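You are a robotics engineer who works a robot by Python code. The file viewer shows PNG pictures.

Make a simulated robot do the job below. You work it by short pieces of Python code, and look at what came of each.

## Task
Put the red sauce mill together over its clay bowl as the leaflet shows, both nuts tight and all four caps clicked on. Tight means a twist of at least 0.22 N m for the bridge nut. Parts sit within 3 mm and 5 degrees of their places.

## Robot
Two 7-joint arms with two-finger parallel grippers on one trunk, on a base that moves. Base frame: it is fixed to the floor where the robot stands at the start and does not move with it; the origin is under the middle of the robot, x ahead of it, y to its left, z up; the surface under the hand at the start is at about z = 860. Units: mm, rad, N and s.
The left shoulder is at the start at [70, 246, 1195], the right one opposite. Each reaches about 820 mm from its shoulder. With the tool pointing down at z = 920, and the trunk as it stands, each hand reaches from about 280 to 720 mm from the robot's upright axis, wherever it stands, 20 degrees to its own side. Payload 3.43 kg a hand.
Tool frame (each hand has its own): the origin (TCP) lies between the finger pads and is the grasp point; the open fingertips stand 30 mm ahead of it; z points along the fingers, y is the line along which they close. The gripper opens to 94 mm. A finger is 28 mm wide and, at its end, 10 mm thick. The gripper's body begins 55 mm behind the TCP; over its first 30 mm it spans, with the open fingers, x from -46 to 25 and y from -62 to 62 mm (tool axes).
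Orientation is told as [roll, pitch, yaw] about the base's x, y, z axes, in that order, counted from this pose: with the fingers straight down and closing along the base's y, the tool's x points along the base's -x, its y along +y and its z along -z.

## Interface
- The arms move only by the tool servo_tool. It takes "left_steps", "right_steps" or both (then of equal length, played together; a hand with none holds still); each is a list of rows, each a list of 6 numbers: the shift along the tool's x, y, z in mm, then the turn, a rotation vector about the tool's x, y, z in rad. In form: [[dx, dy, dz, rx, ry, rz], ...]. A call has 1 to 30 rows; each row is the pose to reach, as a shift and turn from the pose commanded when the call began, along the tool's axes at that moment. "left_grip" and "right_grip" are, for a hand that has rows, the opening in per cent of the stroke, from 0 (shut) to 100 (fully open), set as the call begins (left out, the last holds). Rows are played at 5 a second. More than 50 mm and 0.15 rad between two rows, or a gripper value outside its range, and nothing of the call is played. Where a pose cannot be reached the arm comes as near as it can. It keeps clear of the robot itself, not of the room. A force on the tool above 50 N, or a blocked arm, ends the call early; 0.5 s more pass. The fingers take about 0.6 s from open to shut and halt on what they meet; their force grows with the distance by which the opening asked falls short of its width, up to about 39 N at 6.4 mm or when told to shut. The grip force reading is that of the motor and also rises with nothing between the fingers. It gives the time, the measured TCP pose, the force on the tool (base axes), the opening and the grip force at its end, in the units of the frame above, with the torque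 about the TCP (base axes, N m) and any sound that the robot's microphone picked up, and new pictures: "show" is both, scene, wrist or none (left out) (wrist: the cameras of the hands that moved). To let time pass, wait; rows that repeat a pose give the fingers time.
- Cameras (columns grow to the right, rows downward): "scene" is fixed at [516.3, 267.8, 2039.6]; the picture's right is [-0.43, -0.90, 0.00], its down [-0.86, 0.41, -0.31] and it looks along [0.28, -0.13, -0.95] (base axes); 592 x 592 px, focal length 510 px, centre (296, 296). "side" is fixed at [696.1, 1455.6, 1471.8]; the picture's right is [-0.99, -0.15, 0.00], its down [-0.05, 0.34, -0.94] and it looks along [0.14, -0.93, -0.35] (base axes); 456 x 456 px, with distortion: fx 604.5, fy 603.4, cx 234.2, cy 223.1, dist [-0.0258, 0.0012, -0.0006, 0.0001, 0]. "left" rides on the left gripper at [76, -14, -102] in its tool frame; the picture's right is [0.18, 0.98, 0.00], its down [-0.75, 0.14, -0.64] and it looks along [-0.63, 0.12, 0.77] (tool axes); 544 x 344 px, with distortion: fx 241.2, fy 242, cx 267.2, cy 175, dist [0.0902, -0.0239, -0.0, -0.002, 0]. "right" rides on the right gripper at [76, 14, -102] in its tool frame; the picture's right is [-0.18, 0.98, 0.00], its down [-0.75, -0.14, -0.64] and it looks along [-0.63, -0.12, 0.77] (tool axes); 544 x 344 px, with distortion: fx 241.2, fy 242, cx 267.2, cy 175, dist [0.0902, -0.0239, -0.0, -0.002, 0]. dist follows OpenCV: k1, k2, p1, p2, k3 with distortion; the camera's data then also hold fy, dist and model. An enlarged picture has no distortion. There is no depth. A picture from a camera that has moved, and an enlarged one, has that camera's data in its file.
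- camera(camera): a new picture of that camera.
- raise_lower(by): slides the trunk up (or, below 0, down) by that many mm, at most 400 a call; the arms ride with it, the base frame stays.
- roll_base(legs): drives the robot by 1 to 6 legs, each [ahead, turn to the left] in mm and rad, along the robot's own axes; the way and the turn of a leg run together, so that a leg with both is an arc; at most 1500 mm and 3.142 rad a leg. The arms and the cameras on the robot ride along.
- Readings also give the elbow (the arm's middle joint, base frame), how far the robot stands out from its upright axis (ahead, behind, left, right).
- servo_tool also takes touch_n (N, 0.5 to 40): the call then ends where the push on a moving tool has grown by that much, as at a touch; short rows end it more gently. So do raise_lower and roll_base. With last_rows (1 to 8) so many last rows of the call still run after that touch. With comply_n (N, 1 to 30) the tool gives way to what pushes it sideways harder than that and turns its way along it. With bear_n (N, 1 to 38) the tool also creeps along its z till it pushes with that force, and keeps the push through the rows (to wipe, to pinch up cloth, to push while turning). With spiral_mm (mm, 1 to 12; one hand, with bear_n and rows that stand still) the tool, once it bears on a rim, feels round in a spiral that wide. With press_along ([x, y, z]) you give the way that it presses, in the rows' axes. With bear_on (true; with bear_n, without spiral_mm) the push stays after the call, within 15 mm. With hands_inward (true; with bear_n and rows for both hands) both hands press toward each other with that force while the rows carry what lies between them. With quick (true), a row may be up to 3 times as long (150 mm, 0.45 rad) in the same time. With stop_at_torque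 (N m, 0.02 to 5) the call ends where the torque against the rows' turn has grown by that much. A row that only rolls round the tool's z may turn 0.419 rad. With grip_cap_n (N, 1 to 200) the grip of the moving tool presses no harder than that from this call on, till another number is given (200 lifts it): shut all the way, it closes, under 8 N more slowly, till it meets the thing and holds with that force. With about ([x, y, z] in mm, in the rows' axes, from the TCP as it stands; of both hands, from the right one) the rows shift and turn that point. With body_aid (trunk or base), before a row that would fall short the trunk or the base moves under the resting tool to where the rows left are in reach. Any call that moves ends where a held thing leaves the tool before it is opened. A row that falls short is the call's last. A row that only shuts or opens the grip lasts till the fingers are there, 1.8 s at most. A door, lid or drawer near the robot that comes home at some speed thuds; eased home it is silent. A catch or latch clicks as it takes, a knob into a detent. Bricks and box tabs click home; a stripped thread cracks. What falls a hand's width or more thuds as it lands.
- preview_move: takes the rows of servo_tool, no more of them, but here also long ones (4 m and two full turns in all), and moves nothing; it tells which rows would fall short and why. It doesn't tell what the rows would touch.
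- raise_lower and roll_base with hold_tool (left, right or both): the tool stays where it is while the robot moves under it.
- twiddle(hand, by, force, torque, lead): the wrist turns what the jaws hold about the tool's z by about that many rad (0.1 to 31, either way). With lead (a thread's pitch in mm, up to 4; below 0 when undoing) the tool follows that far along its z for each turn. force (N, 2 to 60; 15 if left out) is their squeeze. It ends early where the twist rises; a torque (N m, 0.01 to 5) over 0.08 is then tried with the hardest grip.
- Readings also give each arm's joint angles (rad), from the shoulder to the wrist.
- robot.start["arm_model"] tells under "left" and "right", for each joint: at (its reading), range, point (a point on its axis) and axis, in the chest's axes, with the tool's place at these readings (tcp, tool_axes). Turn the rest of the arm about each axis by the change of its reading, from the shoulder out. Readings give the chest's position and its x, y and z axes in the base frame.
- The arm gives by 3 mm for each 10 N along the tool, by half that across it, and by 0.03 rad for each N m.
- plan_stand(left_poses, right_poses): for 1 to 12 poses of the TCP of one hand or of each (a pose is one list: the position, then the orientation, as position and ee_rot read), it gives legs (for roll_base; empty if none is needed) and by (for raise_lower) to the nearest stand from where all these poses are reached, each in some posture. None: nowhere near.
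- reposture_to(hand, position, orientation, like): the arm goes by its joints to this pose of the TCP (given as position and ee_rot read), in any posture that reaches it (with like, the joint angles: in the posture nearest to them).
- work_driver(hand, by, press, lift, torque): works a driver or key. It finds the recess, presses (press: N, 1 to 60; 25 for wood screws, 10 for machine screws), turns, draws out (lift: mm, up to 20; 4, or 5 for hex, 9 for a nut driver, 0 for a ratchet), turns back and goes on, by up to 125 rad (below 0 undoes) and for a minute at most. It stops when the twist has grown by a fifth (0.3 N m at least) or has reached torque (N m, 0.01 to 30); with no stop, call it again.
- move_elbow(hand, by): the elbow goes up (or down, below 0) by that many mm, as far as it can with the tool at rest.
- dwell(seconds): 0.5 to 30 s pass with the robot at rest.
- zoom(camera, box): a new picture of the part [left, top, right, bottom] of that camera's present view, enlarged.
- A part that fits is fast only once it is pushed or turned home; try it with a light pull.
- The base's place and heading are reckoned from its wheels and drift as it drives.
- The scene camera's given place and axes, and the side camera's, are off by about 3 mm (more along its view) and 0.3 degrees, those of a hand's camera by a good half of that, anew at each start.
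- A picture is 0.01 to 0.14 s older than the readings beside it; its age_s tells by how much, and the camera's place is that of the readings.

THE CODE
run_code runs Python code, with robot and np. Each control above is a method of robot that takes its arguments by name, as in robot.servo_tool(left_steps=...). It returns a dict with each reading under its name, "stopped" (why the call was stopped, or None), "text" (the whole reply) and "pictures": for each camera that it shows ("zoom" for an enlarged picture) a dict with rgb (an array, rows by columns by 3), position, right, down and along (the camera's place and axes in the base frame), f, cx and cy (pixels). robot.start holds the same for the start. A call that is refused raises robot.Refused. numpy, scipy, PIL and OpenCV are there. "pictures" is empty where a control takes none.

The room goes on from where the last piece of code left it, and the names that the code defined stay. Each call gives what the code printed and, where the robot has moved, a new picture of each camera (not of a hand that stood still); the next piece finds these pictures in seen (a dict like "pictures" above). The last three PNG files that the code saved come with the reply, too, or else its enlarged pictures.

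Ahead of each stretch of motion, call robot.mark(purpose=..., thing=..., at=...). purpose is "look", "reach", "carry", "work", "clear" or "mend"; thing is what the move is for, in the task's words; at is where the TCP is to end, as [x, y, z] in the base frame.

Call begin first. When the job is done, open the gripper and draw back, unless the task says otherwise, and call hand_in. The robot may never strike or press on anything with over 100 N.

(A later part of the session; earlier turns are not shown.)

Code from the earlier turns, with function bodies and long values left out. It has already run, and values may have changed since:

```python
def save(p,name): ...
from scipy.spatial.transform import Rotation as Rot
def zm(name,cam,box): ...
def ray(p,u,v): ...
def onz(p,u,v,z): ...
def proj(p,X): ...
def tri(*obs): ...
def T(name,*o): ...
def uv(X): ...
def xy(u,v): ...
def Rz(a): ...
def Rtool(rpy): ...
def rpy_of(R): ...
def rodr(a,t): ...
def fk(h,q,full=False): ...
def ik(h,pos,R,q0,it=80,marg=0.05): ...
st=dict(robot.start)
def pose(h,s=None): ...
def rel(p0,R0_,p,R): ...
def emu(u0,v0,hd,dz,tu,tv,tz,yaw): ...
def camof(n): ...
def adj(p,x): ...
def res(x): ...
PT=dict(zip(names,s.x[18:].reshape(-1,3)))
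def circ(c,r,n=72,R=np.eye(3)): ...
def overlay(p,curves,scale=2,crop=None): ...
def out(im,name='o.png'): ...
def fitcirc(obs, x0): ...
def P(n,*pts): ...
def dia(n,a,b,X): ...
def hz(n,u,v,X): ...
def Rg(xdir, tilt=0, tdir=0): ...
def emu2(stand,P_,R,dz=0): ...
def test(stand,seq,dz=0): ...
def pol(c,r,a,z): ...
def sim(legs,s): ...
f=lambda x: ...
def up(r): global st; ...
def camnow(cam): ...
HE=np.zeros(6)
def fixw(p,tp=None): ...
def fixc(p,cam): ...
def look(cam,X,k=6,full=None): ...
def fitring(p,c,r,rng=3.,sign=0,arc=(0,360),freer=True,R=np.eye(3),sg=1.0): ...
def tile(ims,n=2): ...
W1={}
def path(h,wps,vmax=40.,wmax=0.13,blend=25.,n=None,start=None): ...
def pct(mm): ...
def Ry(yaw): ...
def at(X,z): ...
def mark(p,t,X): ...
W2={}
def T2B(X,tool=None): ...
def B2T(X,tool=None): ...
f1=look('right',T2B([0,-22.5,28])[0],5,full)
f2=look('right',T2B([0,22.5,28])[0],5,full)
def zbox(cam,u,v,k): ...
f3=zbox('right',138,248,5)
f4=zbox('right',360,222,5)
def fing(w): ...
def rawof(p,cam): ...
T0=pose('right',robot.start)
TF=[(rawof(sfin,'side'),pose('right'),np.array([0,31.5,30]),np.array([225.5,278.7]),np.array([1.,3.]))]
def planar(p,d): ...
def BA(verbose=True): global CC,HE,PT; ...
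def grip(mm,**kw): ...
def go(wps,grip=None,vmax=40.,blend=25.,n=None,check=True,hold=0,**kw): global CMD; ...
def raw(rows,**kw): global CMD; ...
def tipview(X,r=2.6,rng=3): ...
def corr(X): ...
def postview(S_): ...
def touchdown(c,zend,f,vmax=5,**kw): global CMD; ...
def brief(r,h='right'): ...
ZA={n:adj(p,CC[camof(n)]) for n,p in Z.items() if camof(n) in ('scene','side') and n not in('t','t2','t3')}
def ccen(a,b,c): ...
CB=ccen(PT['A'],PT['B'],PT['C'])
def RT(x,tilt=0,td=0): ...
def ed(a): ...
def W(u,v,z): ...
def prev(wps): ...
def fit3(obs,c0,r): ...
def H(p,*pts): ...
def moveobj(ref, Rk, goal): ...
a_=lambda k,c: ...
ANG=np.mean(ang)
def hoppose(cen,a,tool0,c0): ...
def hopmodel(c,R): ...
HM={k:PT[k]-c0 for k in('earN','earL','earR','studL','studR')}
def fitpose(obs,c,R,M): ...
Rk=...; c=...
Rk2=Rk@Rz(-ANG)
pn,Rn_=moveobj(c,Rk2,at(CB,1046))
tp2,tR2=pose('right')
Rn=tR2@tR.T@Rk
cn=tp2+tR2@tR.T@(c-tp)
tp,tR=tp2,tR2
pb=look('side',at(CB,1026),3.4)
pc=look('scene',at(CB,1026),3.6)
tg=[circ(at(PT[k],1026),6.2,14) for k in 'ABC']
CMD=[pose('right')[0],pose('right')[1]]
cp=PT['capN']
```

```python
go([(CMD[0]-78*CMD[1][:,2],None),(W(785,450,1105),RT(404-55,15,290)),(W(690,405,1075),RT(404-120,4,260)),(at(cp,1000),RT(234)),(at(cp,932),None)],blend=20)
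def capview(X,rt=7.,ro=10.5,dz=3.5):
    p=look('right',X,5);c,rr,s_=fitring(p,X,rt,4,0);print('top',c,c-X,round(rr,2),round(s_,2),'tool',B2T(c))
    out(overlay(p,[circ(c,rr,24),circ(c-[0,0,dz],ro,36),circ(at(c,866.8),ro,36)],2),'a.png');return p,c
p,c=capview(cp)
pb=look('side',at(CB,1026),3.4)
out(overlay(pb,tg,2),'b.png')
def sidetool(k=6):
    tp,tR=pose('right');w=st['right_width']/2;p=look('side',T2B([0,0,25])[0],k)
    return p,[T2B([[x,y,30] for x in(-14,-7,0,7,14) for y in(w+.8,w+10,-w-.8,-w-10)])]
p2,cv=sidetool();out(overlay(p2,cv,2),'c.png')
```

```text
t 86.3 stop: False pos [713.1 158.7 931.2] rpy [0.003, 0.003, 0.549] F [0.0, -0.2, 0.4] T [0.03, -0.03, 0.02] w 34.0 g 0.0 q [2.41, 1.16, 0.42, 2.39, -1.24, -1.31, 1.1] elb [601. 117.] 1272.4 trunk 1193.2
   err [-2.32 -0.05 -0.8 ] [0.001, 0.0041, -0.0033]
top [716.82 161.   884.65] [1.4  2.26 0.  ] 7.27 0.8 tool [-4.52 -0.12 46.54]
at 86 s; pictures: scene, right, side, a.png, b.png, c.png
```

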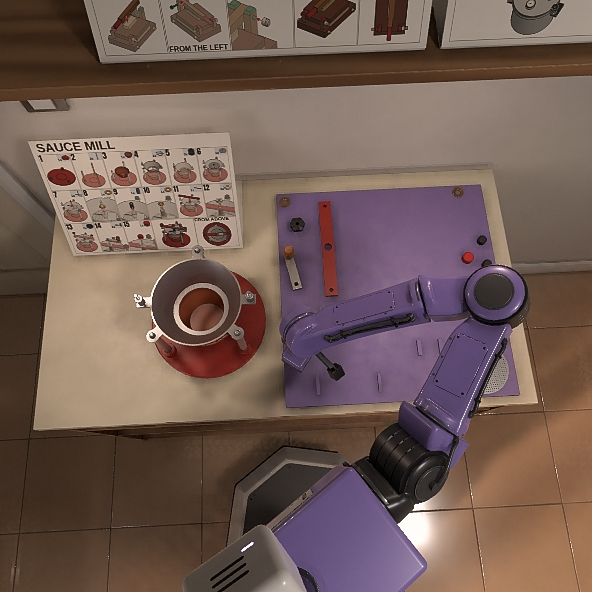

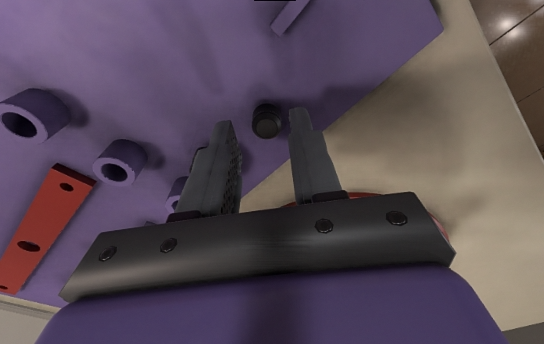

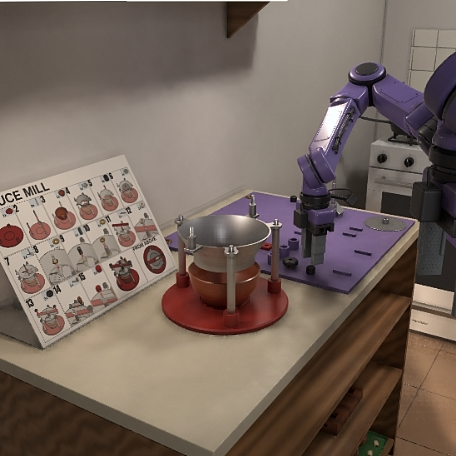

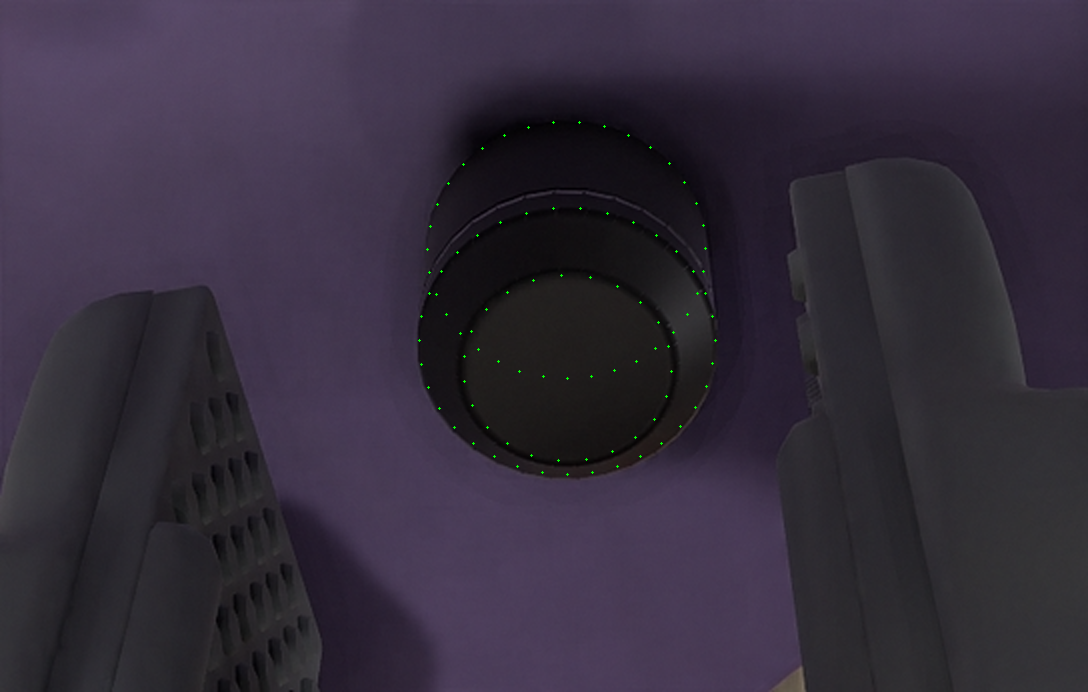

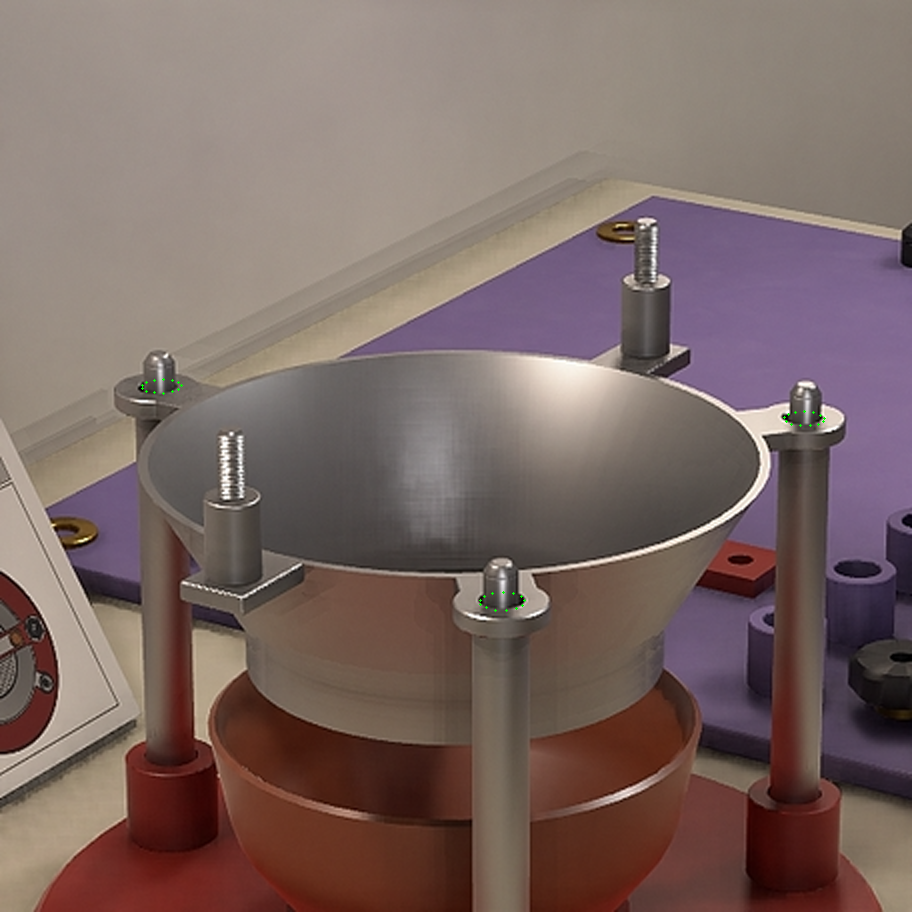

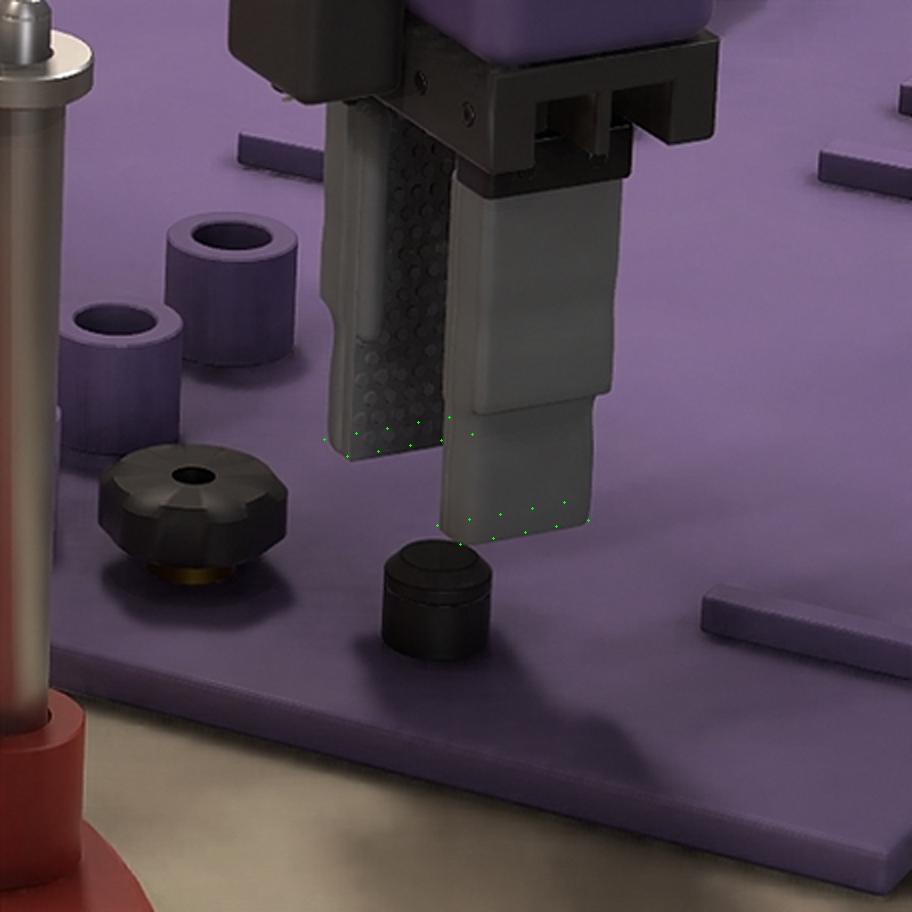

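```python
t=corr(at(c+0.5*pose('right')[1][:,0],901.5));t[2]=901.5
go([(at(t,922),None),(t,None)],vmax=14,blend=5)
grip(0)
def inhandcap(z0,rt=7.27,show='a.png',ro=10.5):
    X=T2B([0,0,z0])[0];tR=pose('right')[1]
    p=look('right',T2B([0,0,z0+12])[0],5);c,rr,s_=fitring(p,X,rt,3,0,freer=False,R=tR);x=B2T(c);print('in hand',x,round(s_,2))
    return p,x
p,xh=inhandcap(pose('right')[0][2]-0.8-884.65)
cv=lambda xh:[T2B(circ(xh,7.27,24)),T2B(circ(xh+[0,0,3.5],10.5,36)),T2B(circ(xh+[0,0,17.85],10.5,36))]
out(overlay(p,cv(xh),2),'c.png')
R2=RT(214);pin=at(PT['C'],1037)
t=pin-R2@[xh[0],0,0]
mark('carry','black cap',at(t,1061))
go([(at(CMD[0],960),None),(W(610,450,1090),RT(226)),(W(615,600,1092),RT(218)),(at(t,1090),R2),(at(t,1080),None)],blend=20)
def pinview(pin,xh,cvf):
    pw=look('right',at(pin,1035),5);ps=look('side',at(pin,1045),6)
    out(overlay(pw,cvf(xh)+[circ(pin,2.8,16),circ(at(pin,1026),6.2,24),circ(at(pin,1026),13,36)],2),'a.png');out(overlay(ps,cvf(xh)+[circ(pin,2.8,16)]+sidetool()[1],2),'b.png');return pw,ps
pw,ps=pinview(pin,xh,cv)
```

```text
t 87.6 stop: False pos [717.7 161.1 901.7] rpy [0.003, 0.003, 0.549] F [0.6, 0.1, -0.1] T [-0.02, 0.01, -0.01] w 34.0 g 0.1 q [2.29, 1.09, 0.44, 2.34, -1.33, -1.2, 1.1] elb [613. 136.] 1268.6 trunk 1193.2
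   err [-1.02  0.31  0.2 ] [0.001, 0.0041, -0.0033]
t 88.2 stop: False pos [717.7 161.1 901.7] rpy [0.003, 0.003, 0.549] F [0.6, -0.5, 0.4] T [-0.01, 0.0, -0.01] w 19.8 g 38.9 q [2.29, 1.09, 0.44, 2.34, -1.33, -1.2, 1.1] elb [613. 136.] 1268.6 trunk 1193.2
in hand [-1.15 -1.26 16.25] 0.74
t 91.5 stop: False pos [ 862.3  426.6 1079.3] rpy [0.004, 0.008, 0.204] F [0.4, 0.9, 0.1] T [-0.01, 0.01, 0.0] w 19.8 g 39.1 q [2.18, 0.12, 0.89, 1.29, -0.33, -1.53, 1.3] elb [575. 400.] 1345.9 trunk 1192.8
   err [ 3.    0.18 -0.7 ] [0.0023, 0.0086, 0.0008]
at 91 s; pictures: scene, right, side, c.png, a.png, b.png
```

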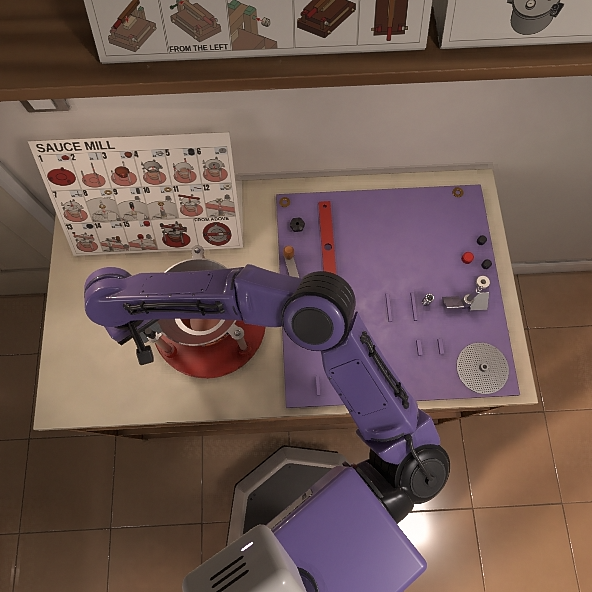

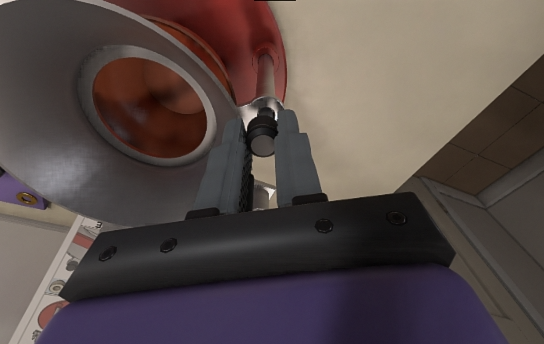

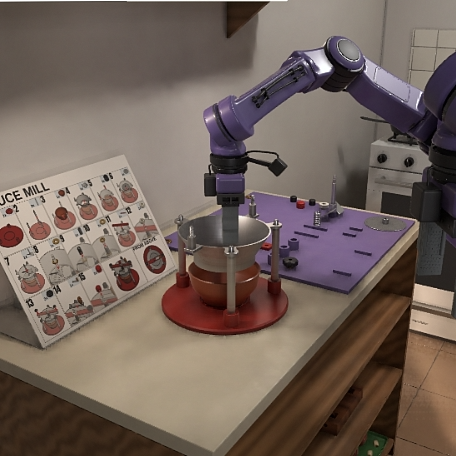

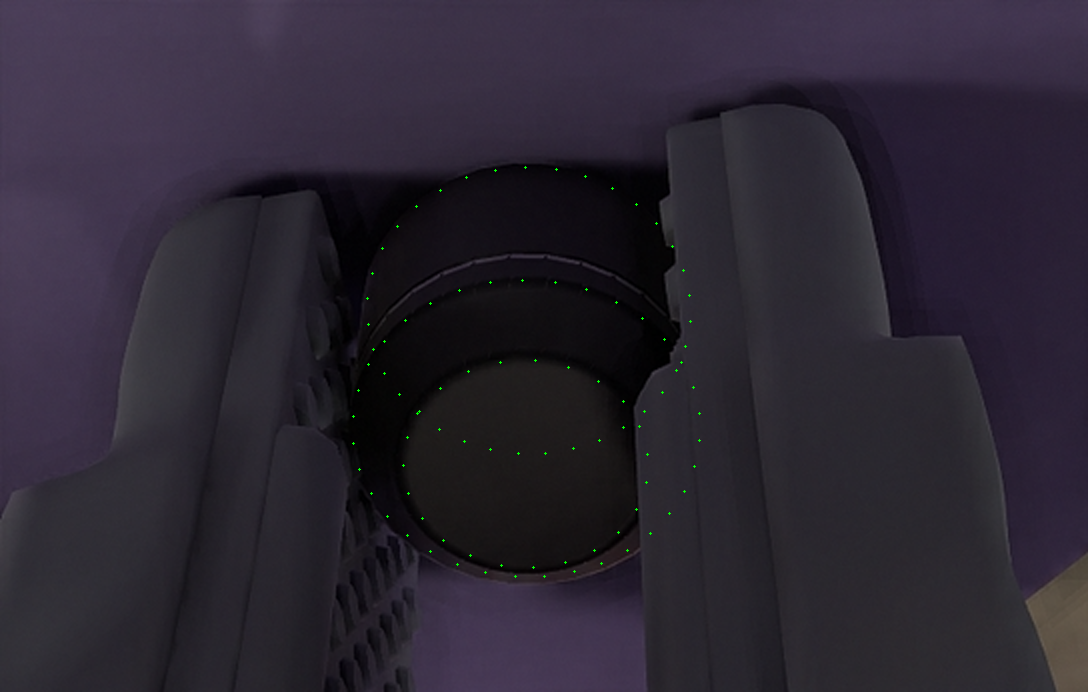

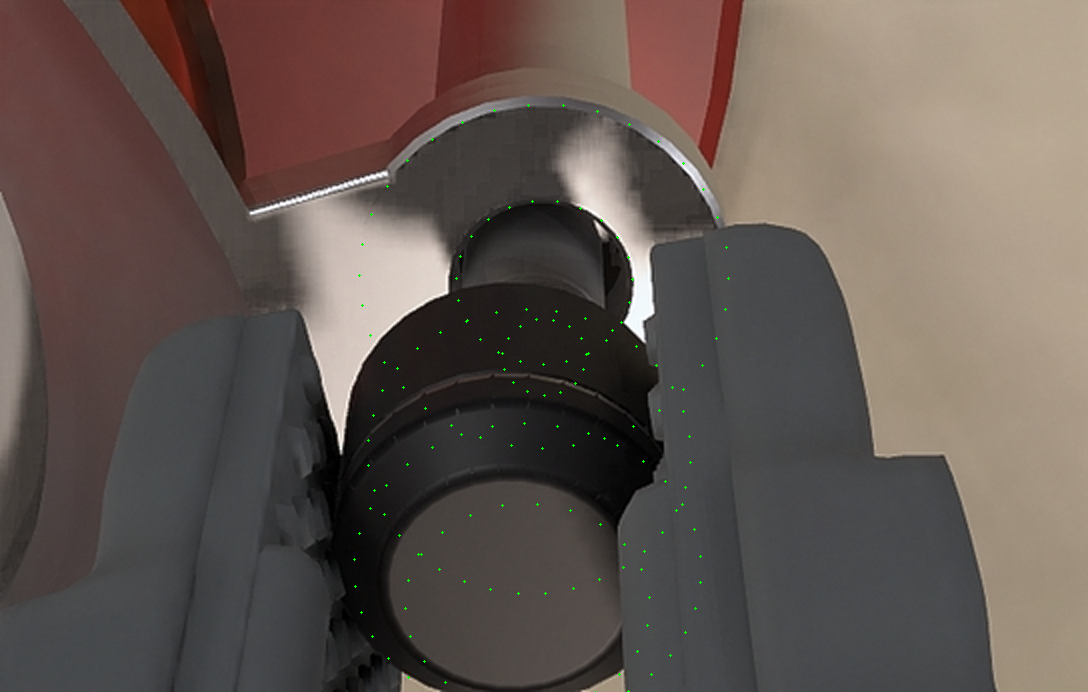

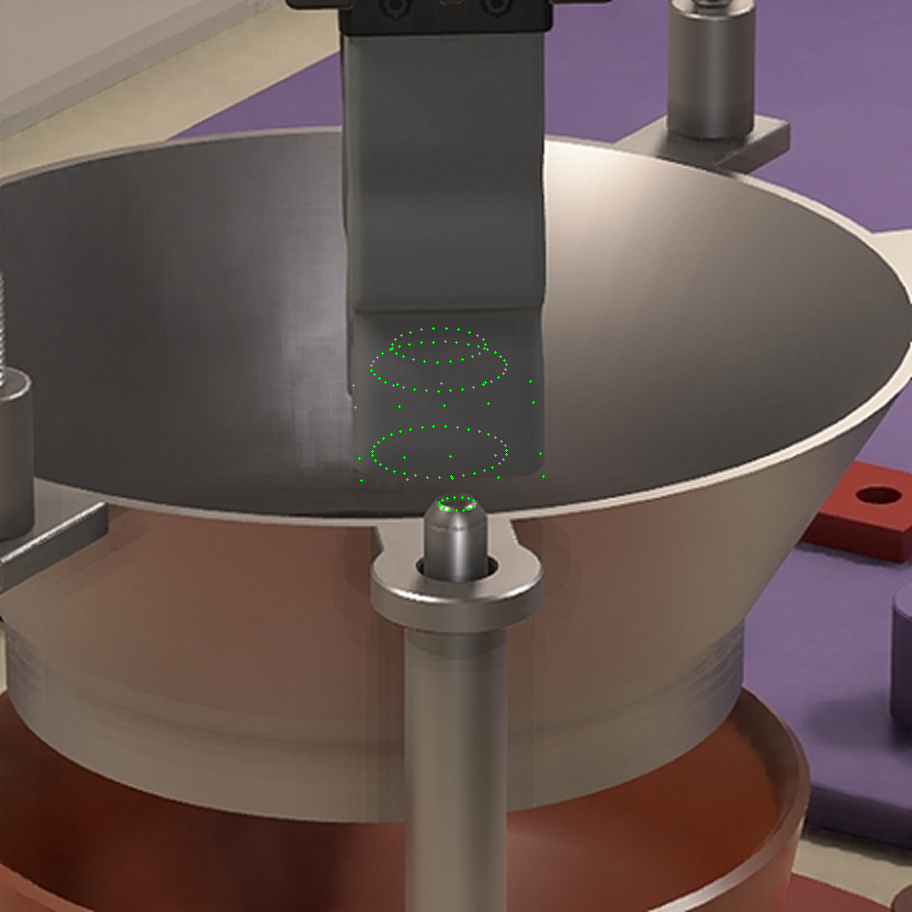

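```python
def camR(p): return np.stack([p['right'],p['down'],p['along']],1)
for pp,tl in[(robot.start['pictures']['right'],T0),(W1['A'][0]['raw'],W1['A'][0]['tool']),(W2['B'][0]['raw'],W2['B'][0]['tool']),(p['raw'],p['tool']),(pw['raw'],pw['tool'])]:
    print(tl[1].T@(pp['position']-tl[0]),(tl[1].T@camR(pp)).T.ravel().round(4).tolist())
a=camnow('right');print(a['position'],pw['raw']['position'],a['age_s'])
r=robot.camera(camera='right');print(r.keys(),r['text'])
```

```text
[  76.01   14.03 -101.76] [-0.1836, 0.983, -0.0003, -0.7535, -0.141, -0.6422, -0.6312, -0.1176, 0.7666]
[  75.69   13.99 -100.5 ] [-0.1851, 0.9827, -0.0016, -0.753, -0.1429, -0.6424, -0.6315, -0.1176, 0.7663]
[  76.22   14.42 -101.98] [-0.1835, 0.983, -0.0004, -0.7531, -0.1409, -0.6427, -0.6318, -0.1177, 0.7662]
[  74.58   13.62 -103.04] [-0.183, 0.9832, 0.0002, -0.7535, -0.1402, -0.6423, -0.6313, -0.1177, 0.7665]
[  75.91   13.08 -102.44] [-0.1864, 0.9824, 0.0005, -0.7533, -0.1426, -0.642, -0.6307, -0.1201, 0.7667]
[ 786.2  423.8 1182.4] [ 786.2  423.8 1182.4] 0.046
dict_keys(['stopped', 'text', 'taken', 'pictures']) taken
at 91 s; pictures: none, as the robot has not moved
```

```python
pp=robot.start['pictures']['right'];MP=T0[1].T@(pp['position']-T0[0]);MR=T0[1].T@camR(pp)
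def toolof(rawp):
    R=camR(rawp)@np.linalg.inv(MR);u_,_,vt=np.linalg.svd(R);R=u_@vt;return np.array(rawp['position'])-R@MP,R
def fixw(p,tp=None):
    tp=toolof(p);R=tp[1];q=adj(p,np.r_[R@HE[:3],R@HE[3:]]);q['tool']=tp;q['raw']=p;return q
def sync():
    tp,R=toolof(camnow('right'));d=tp-np.array(st['right_position']);st['right_position']=tp;st['right_ee_rot']=rpy_of(R);return d
for f_ in(f1,f2,f3,f4): f_['tool']=toolof(f_['raw'])
TF=[(TF[0][0],f1['tool'])+TF[0][2:]]
BA(False)
print(sync())
def refix(p): return fixw(p['raw'])
p=refix(p);tl=p['tool'];c,rr,s_=fitring(p,T2B([0,0,16.25],tl)[0],7.27,3,0,freer=True,R=tl[1]);xh=B2T(c,tl);print('cap in hand',xh,rr)
pw=look('right',at(pin,1035),5)
ce,rr,s_=fitring(pw,at(pin,1026),6.2,3,0,arc=(90,290));print('ear hole',ce,rr,s_,B2T(ce))
out(overlay(pw,cv(xh)+[circ(ce,6.2,24),circ(at(ce,1026),4.9,24)],2),'a.png')
print('cap bottom',T2B(xh+[0,0,17.85]),'pin',PT['C'])
```

```text
HE [ 1.33  2.52 -2.45] [-0.14  0.1   0.25] sd [0.48 0.3  0.95] [0.07 0.1  0.08] drift [-2.45 -0.19] 0.1154007412016681 rms 0.5532643779446677
[ 0.29 -1.21  0.67]
cap in hand [ 0.81 -0.27 16.25] 7.38615658811083
ear hole [ 860.62  426.9  1026.  ] 6.41220921308906 0.8794223288274602 [ 1.18  1.71 53.98]
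cap bottom [[ 861.55  425.01 1045.87]] pin [860.22 426.98 897.63]
at 91 s; pictures: a.png
```

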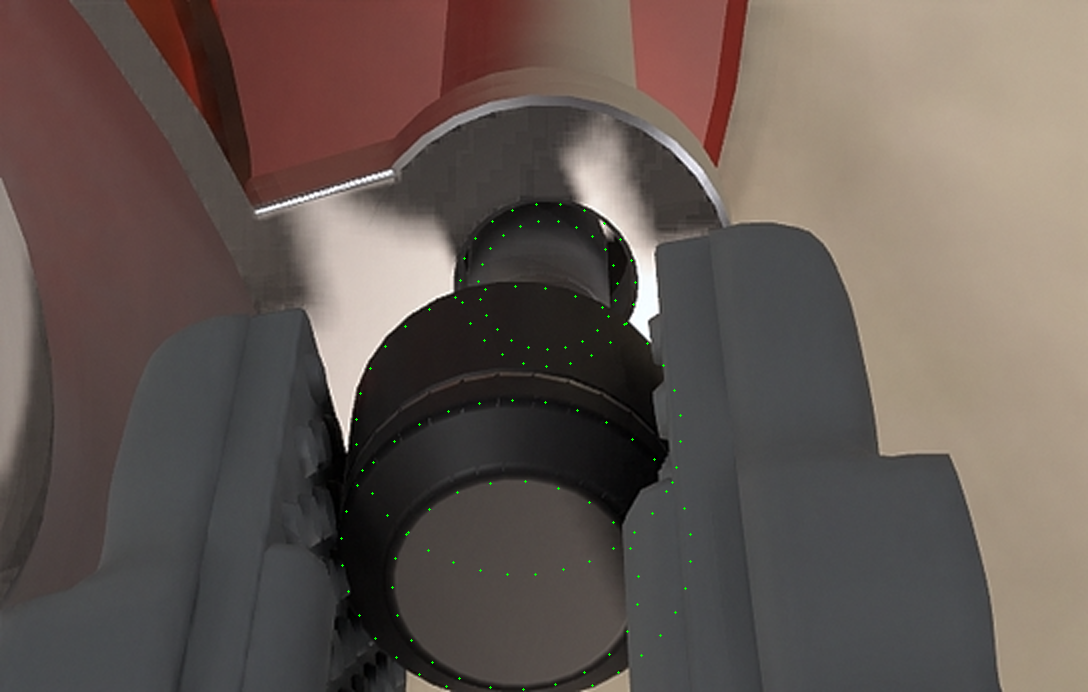

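```python
_brief=brief
def brief(r,h='right'):
    if h=='right': sync()
    _brief({**r,'right_position':st['right_position'],'right_ee_rot':st['right_ee_rot']} if h=='right' else r,h)
c=CMD[0]+[-0.85,1.35,0]
r=touchdown(c,1054,8,vmax=3)
pw,ps=pinview(pin,xh,cv)
```

```text
t 94.1 stop: True pos [ 861.02  428.68 1060.86] rpy [-0.001, -0.0, 0.201] F [0.8, -1.6, 0.3] T [-0.03, -0.1, 0.01] w 19.8 g 38.7 q [2.17, 0.11, 0.87, 1.31, -0.37, -1.47, 1.29] elb [575. 406.] 1339.9 trunk 1192.7
   > heard: snap
   > stopped in row 11 (right hand): the force on the tool changed by as much as was asked; the commanded pose now lies on the row's line, as far along as the tool got
   (cmd rebased)
at 94 s; pictures: scene, right, side, a.png, b.png
```

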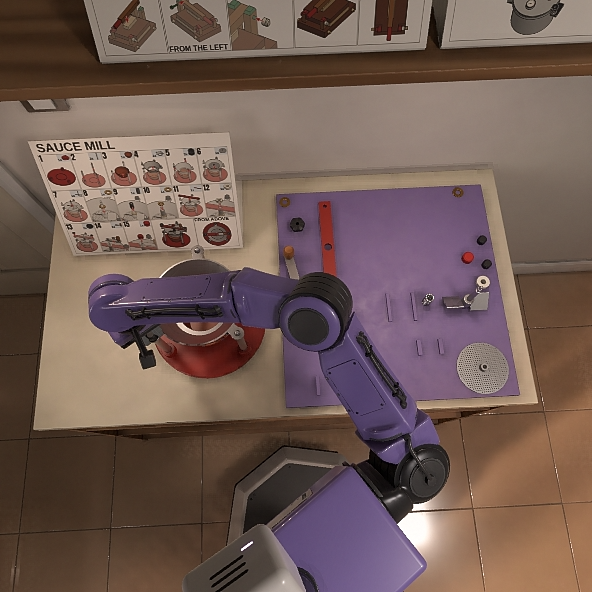

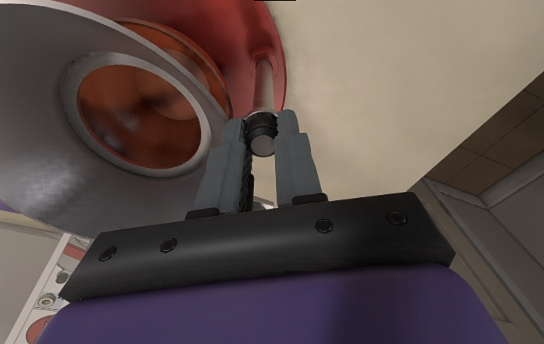

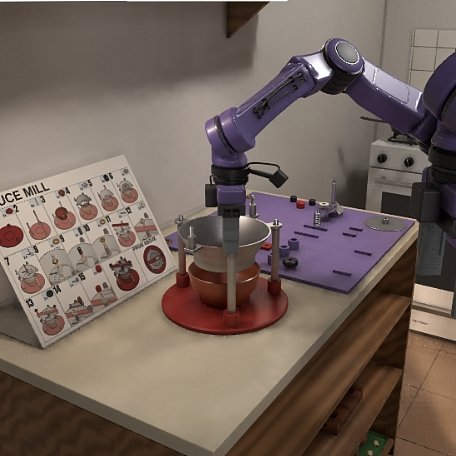

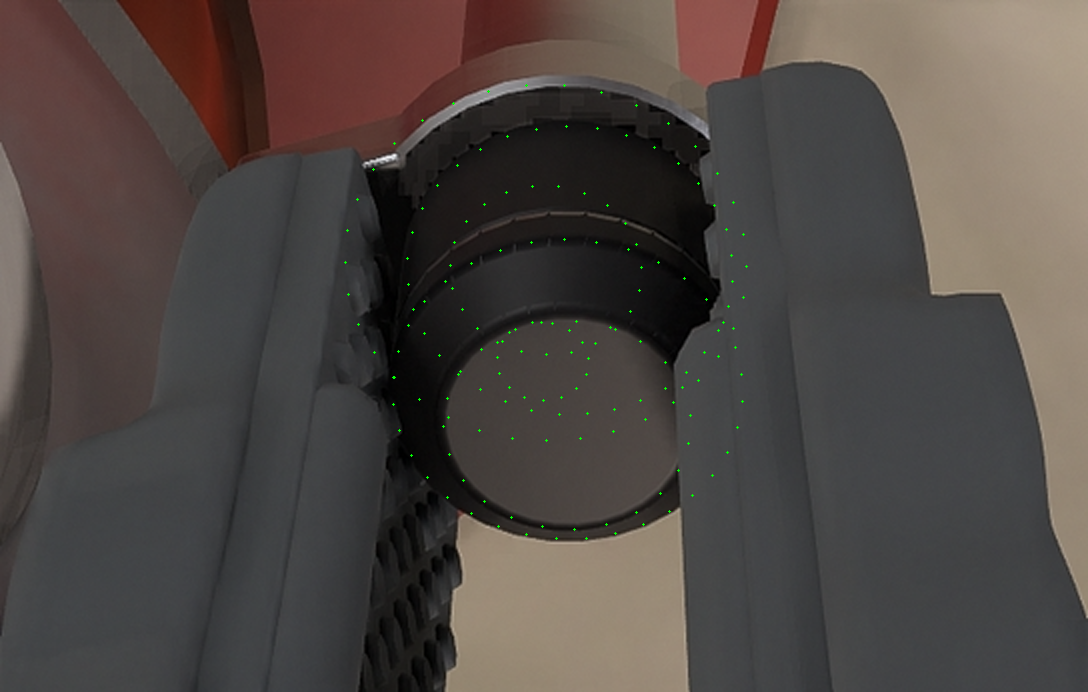

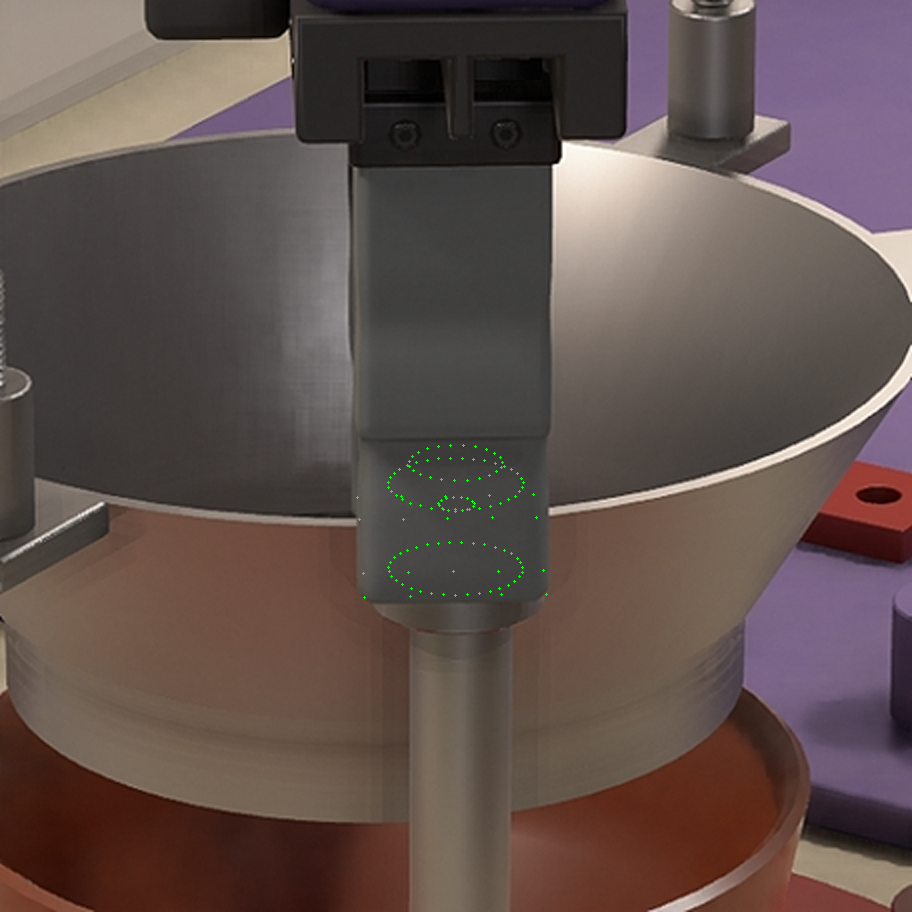

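```python
mark('work','black cap',CMD[0])
def pull(X,d=3.5,cam='side'):
    a=look(cam,X,6)
    r=raw([[0,0,-d/2,0,0,0]]+[[0,0,-d,0,0,0]]*3)
    b=look(cam,X,6);out(tile([a['rgb'],b['rgb']]),'a.png');return a,b
a,b=pull(at(pin,1030))
```

```text
t 95.0 stop: False pos [ 860.68  428.   1063.06] rpy [0.001, 0.001, 0.203] F [-0.6, 0.4, -2.0] T [0.03, -0.1, 0.01] w 19.8 g 39.5 q [2.17, 0.12, 0.87, 1.32, -0.36, -1.47, 1.29] elb [576. 406.] 1341.8 trunk 1192.8
at 95 s; pictures: scene, side, a.png
```

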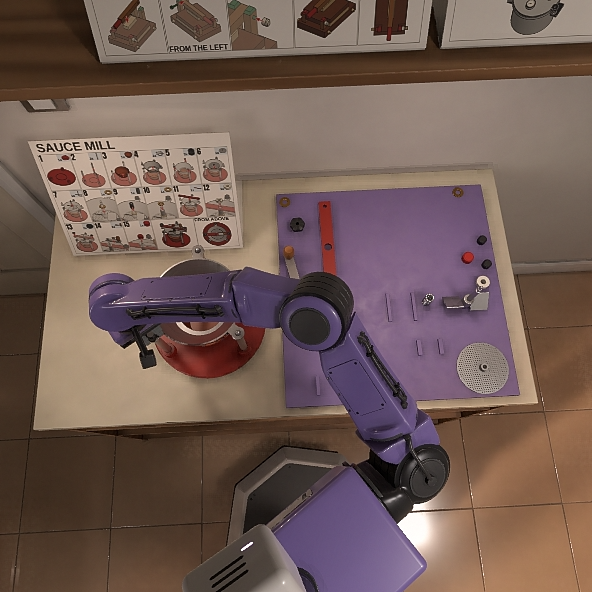

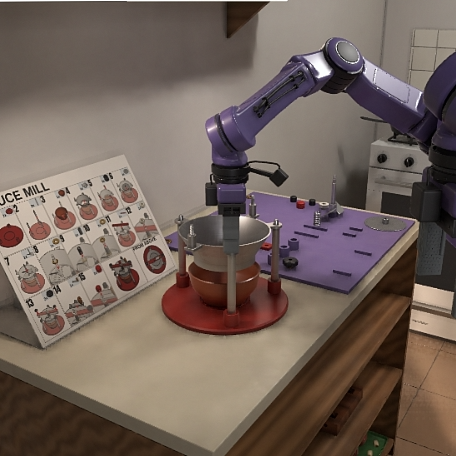

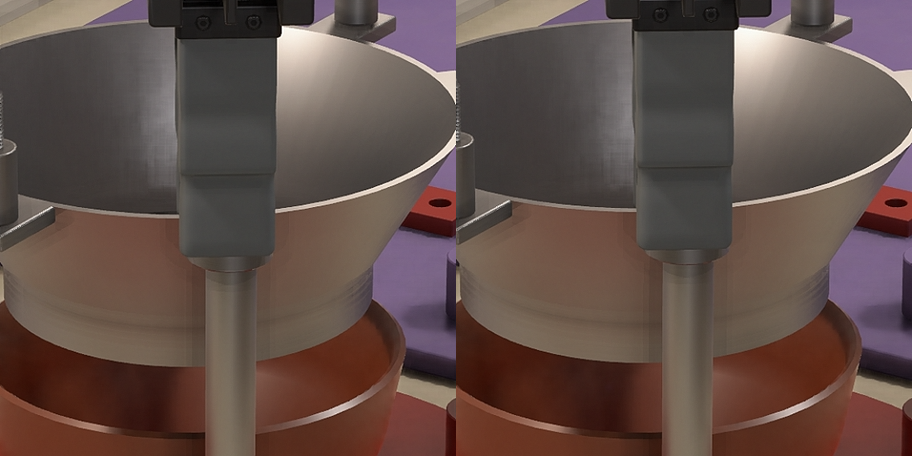

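```python
raw([[0,0,2,0,0,0],[0,0,3.5,0,0,0]])
mark('clear','black cap',at(CMD[0],1110))
grip(32);CMD=[pose('right')[0],pose('right')[1]]
PT['cap2']=onz(ZA['c2'],444,314,884.65);PT['cap3']=onz(ZA['c2'],466,425,884.65);print(PT['cap2'],PT['cap3'])
cp=PT['cap3']
mark('reach','black cap',at(cp,902))
go([(at(CMD[0],1122),None),(W(700,450,1122),RT(210)),(W(795,20,1060),RT(200)),(at(cp,1000),RT(200)),(at(cp,932),None)],blend=22)
p,c=capview(cp,7.3)
pb=look('side',at(CB,1026),3.4)
out(overlay(pb,[circ(at(PT['C'],1043.9),7.3,16)],2),'b.png')
p2,cv_=sidetool();out(overlay(p2,cv_,2),'c.png')
```

```text
t 95.6 stop: False pos [ 859.94  426.92 1060.26] rpy [0.002, 0.002, 0.203] F [0.8, 1.2, -2.4] T [0.05, -0.08, 0.01] w 19.8 g 39.1 q [2.17, 0.12, 0.87, 1.32, -0.37, -1.46, 1.28] elb [576. 402.] 1341.2 trunk 1192.8
t 96.2 stop: False pos [ 861.17  428.64 1060.17] rpy [-0.004, 0.007, 0.203] F [-0.1, -0.3, -0.5] T [0.01, -0.05, -0.01] w 31.5 g 0.0 q [2.17, 0.11, 0.86, 1.31, -0.36, -1.48, 1.29] elb [577. 405.] 1339.4 trunk 1192.8
[ 788.59 -369.46  884.65] [ 728.58 -345.73  884.65]
t 101.9 stop: False pos [ 726.48 -344.11  928.67] rpy [0.005, 0.003, -0.044] F [-0.8, 0.1, 0.5] T [0.02, 0.02, 0.0] w 31.5 g 0.1 q [2.53, 2.07, 0.98, 1.24, -1.32, -2.12, 0.27] elb [475.  19.] 1086.4 trunk 1191.1
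   (cmd rebased)
top [ 732.18 -344.65  884.65] [3.6  1.08 0.  ] 7.28 0.65 tool [-5.82 -0.51 44.01]
at 102 s; pictures: scene, right, side, a.png, b.png, c.png
```

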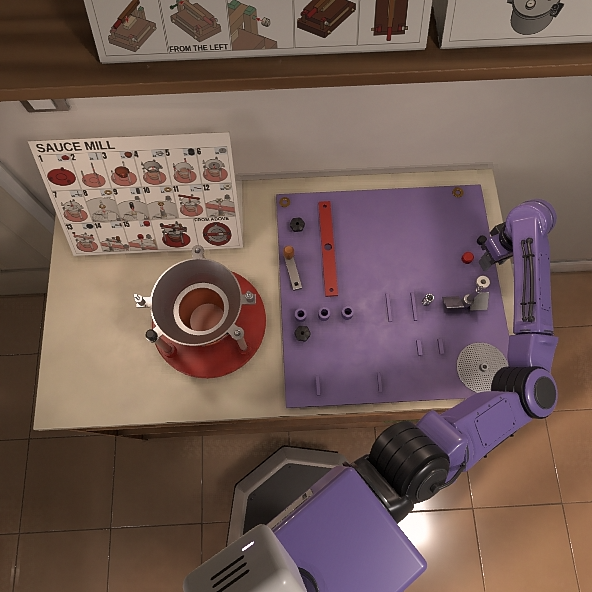

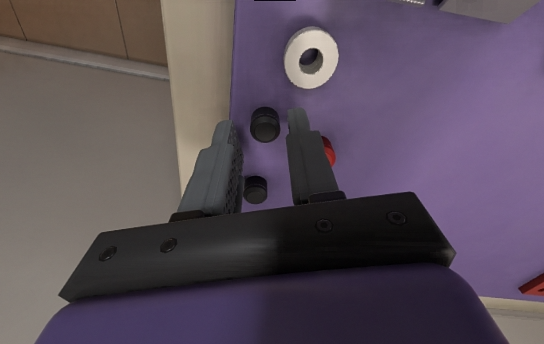

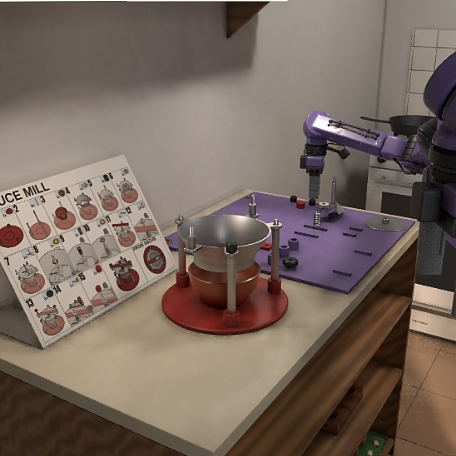

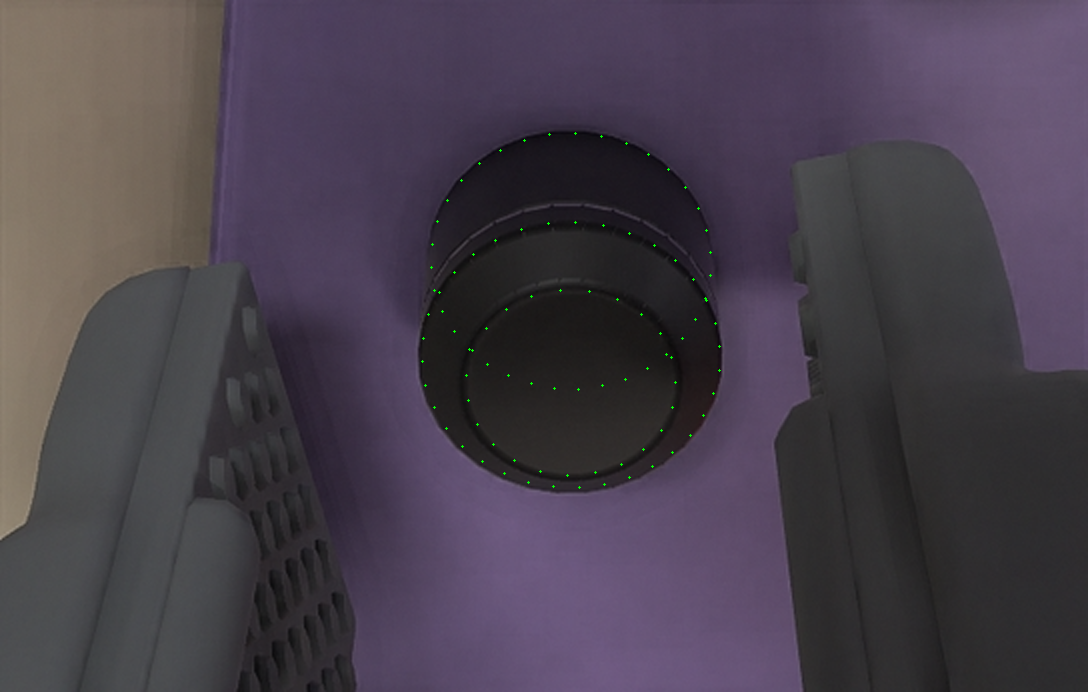

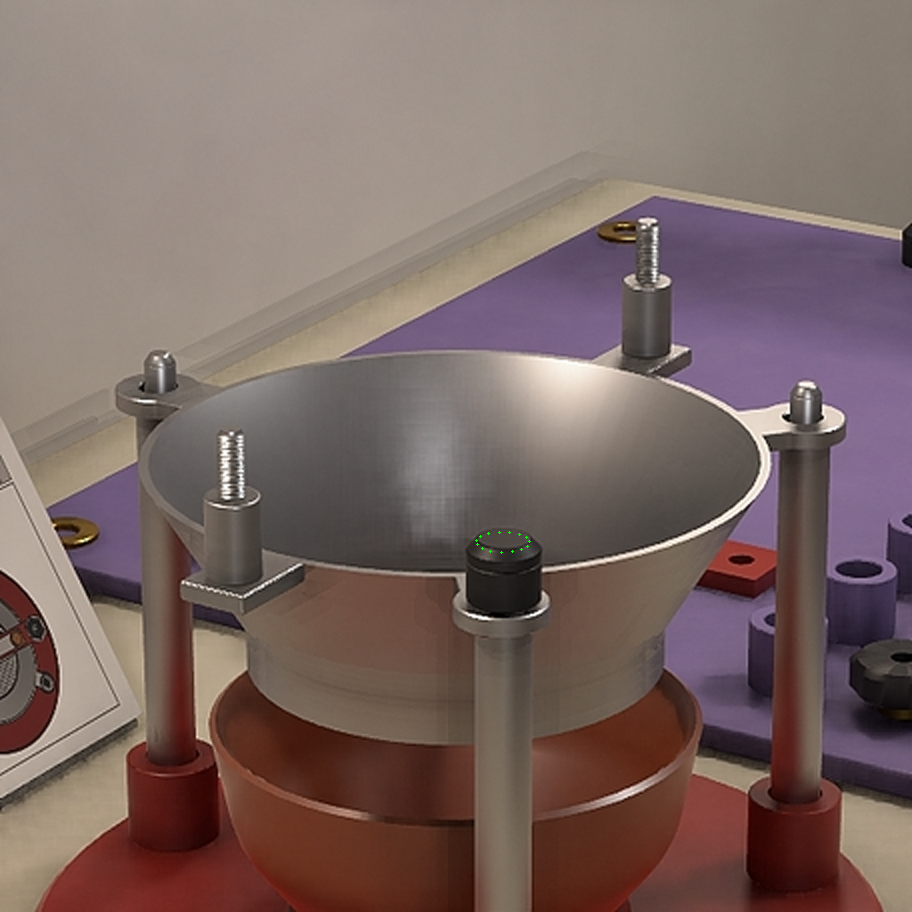

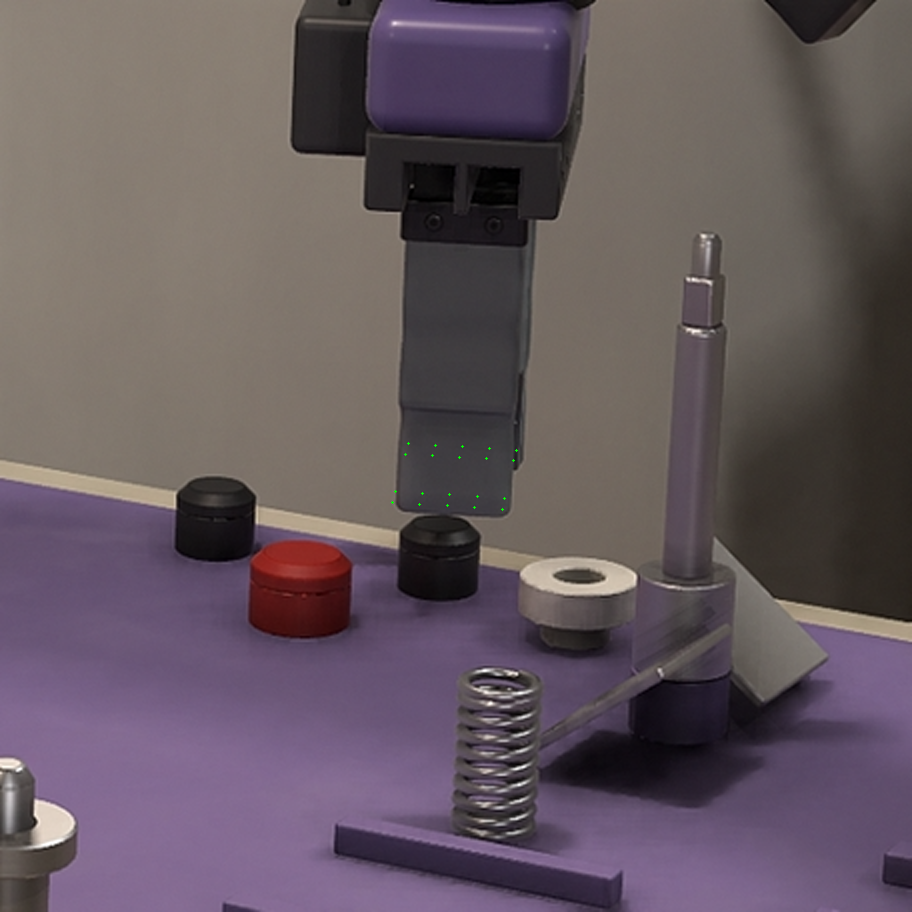

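```python
tp,tR=pose('right');t=CMD[0]+tR@[-4.5,-0.4,0]+[0,0,-26.3]
go([(at(t,t[2]+18),None),(t,None)],vmax=14,blend=5)
grip(0)
z0=pose('right')[0][2]-2.3-884.65
p,xh=inhandcap(z0,7.35);out(overlay(p,cv(xh),2),'c.png')
R2=RT(214);pin=at(PT['A'],1037)
t=pin-R2@[xh[0],0,0]
mark('carry','black cap',at(t,1061))
go([(at(CMD[0],1010),None),(W(815,120,1095),RT(205)),(W(818,480,1098),RT(212)),(at(t,1098),R2),(at(t,1081),None)],blend=20)
def pinfit(pin,xh,h=17.85):
    pw=look('right',at(pin,1035),5);ps=look('side',at(pin,1045),6)
    ce,rr,s_=fitring(pw,at(pin,1026),6.35,4,0,arc=(90,290),freer=False);print('ear hole',ce,s_,'tool',B2T(ce));print('cap bottom',T2B(xh+[0,0,h]))
    out(overlay(pw,cv(xh)+[circ(ce,6.35,24),circ(at(ce,1026),4.9,24)],2),'a.png');out(overlay(ps,[circ(pin,2.8,16)]+sidetool()[1],2),'b.png');return pw,ps,ce
pw,ps,ce=pinfit(pin,xh)
```

```text
t 103.3 stop: False pos [ 728.71 -343.65  903.02] rpy [0.004, 0.001, -0.047] F [0.7, 1.0, -0.1] T [0.0, -0.01, 0.03] w 31.5 g 0.2 q [2.58, 2.09, 0.91, 1.21, -1.39, -2.04, 0.21] elb [475.  23.] 1080.8 trunk 1190.8
   err [-2.25  1.06  0.66] [-0.0007, -0.0018, -0.0035]
t 103.9 stop: False pos [ 728.82 -343.85  902.83] rpy [0.005, 0.001, -0.047] F [0.4, -0.6, 0.4] T [0.02, 0.01, 0.02] w 19.4 g 38.8 q [2.58, 2.09, 0.9, 1.21, -1.39, -2.03, 0.21] elb [475.  23.] 1080.8 trunk 1190.8
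in hand [-2.75 -0.18 15.88] 0.52
t 109.1 stop: False pos [ 989.06  272.04 1081.45] rpy [-0.005, -0.002, 0.202] F [0.6, 0.2, 0.5] T [0.0, 0.0, -0.02] w 19.4 g 39.0 q [1.88, 0.44, 1.23, 0.98, -0.63, -1.89, 1.12] elb [636. 342.] 1267.3 trunk 1194.5
   err [-2.39 -1.09  0.45] [-0.0046, -0.0028, -0.0012]
ear hole [ 993.76  274.48 1026.  ] 0.6785112914032239 tool [-5.    1.73 55.45]
cap bottom [[ 991.89  272.26 1047.72]]
at 109 s; pictures: scene, right, side, c.png, a.png, b.png
```

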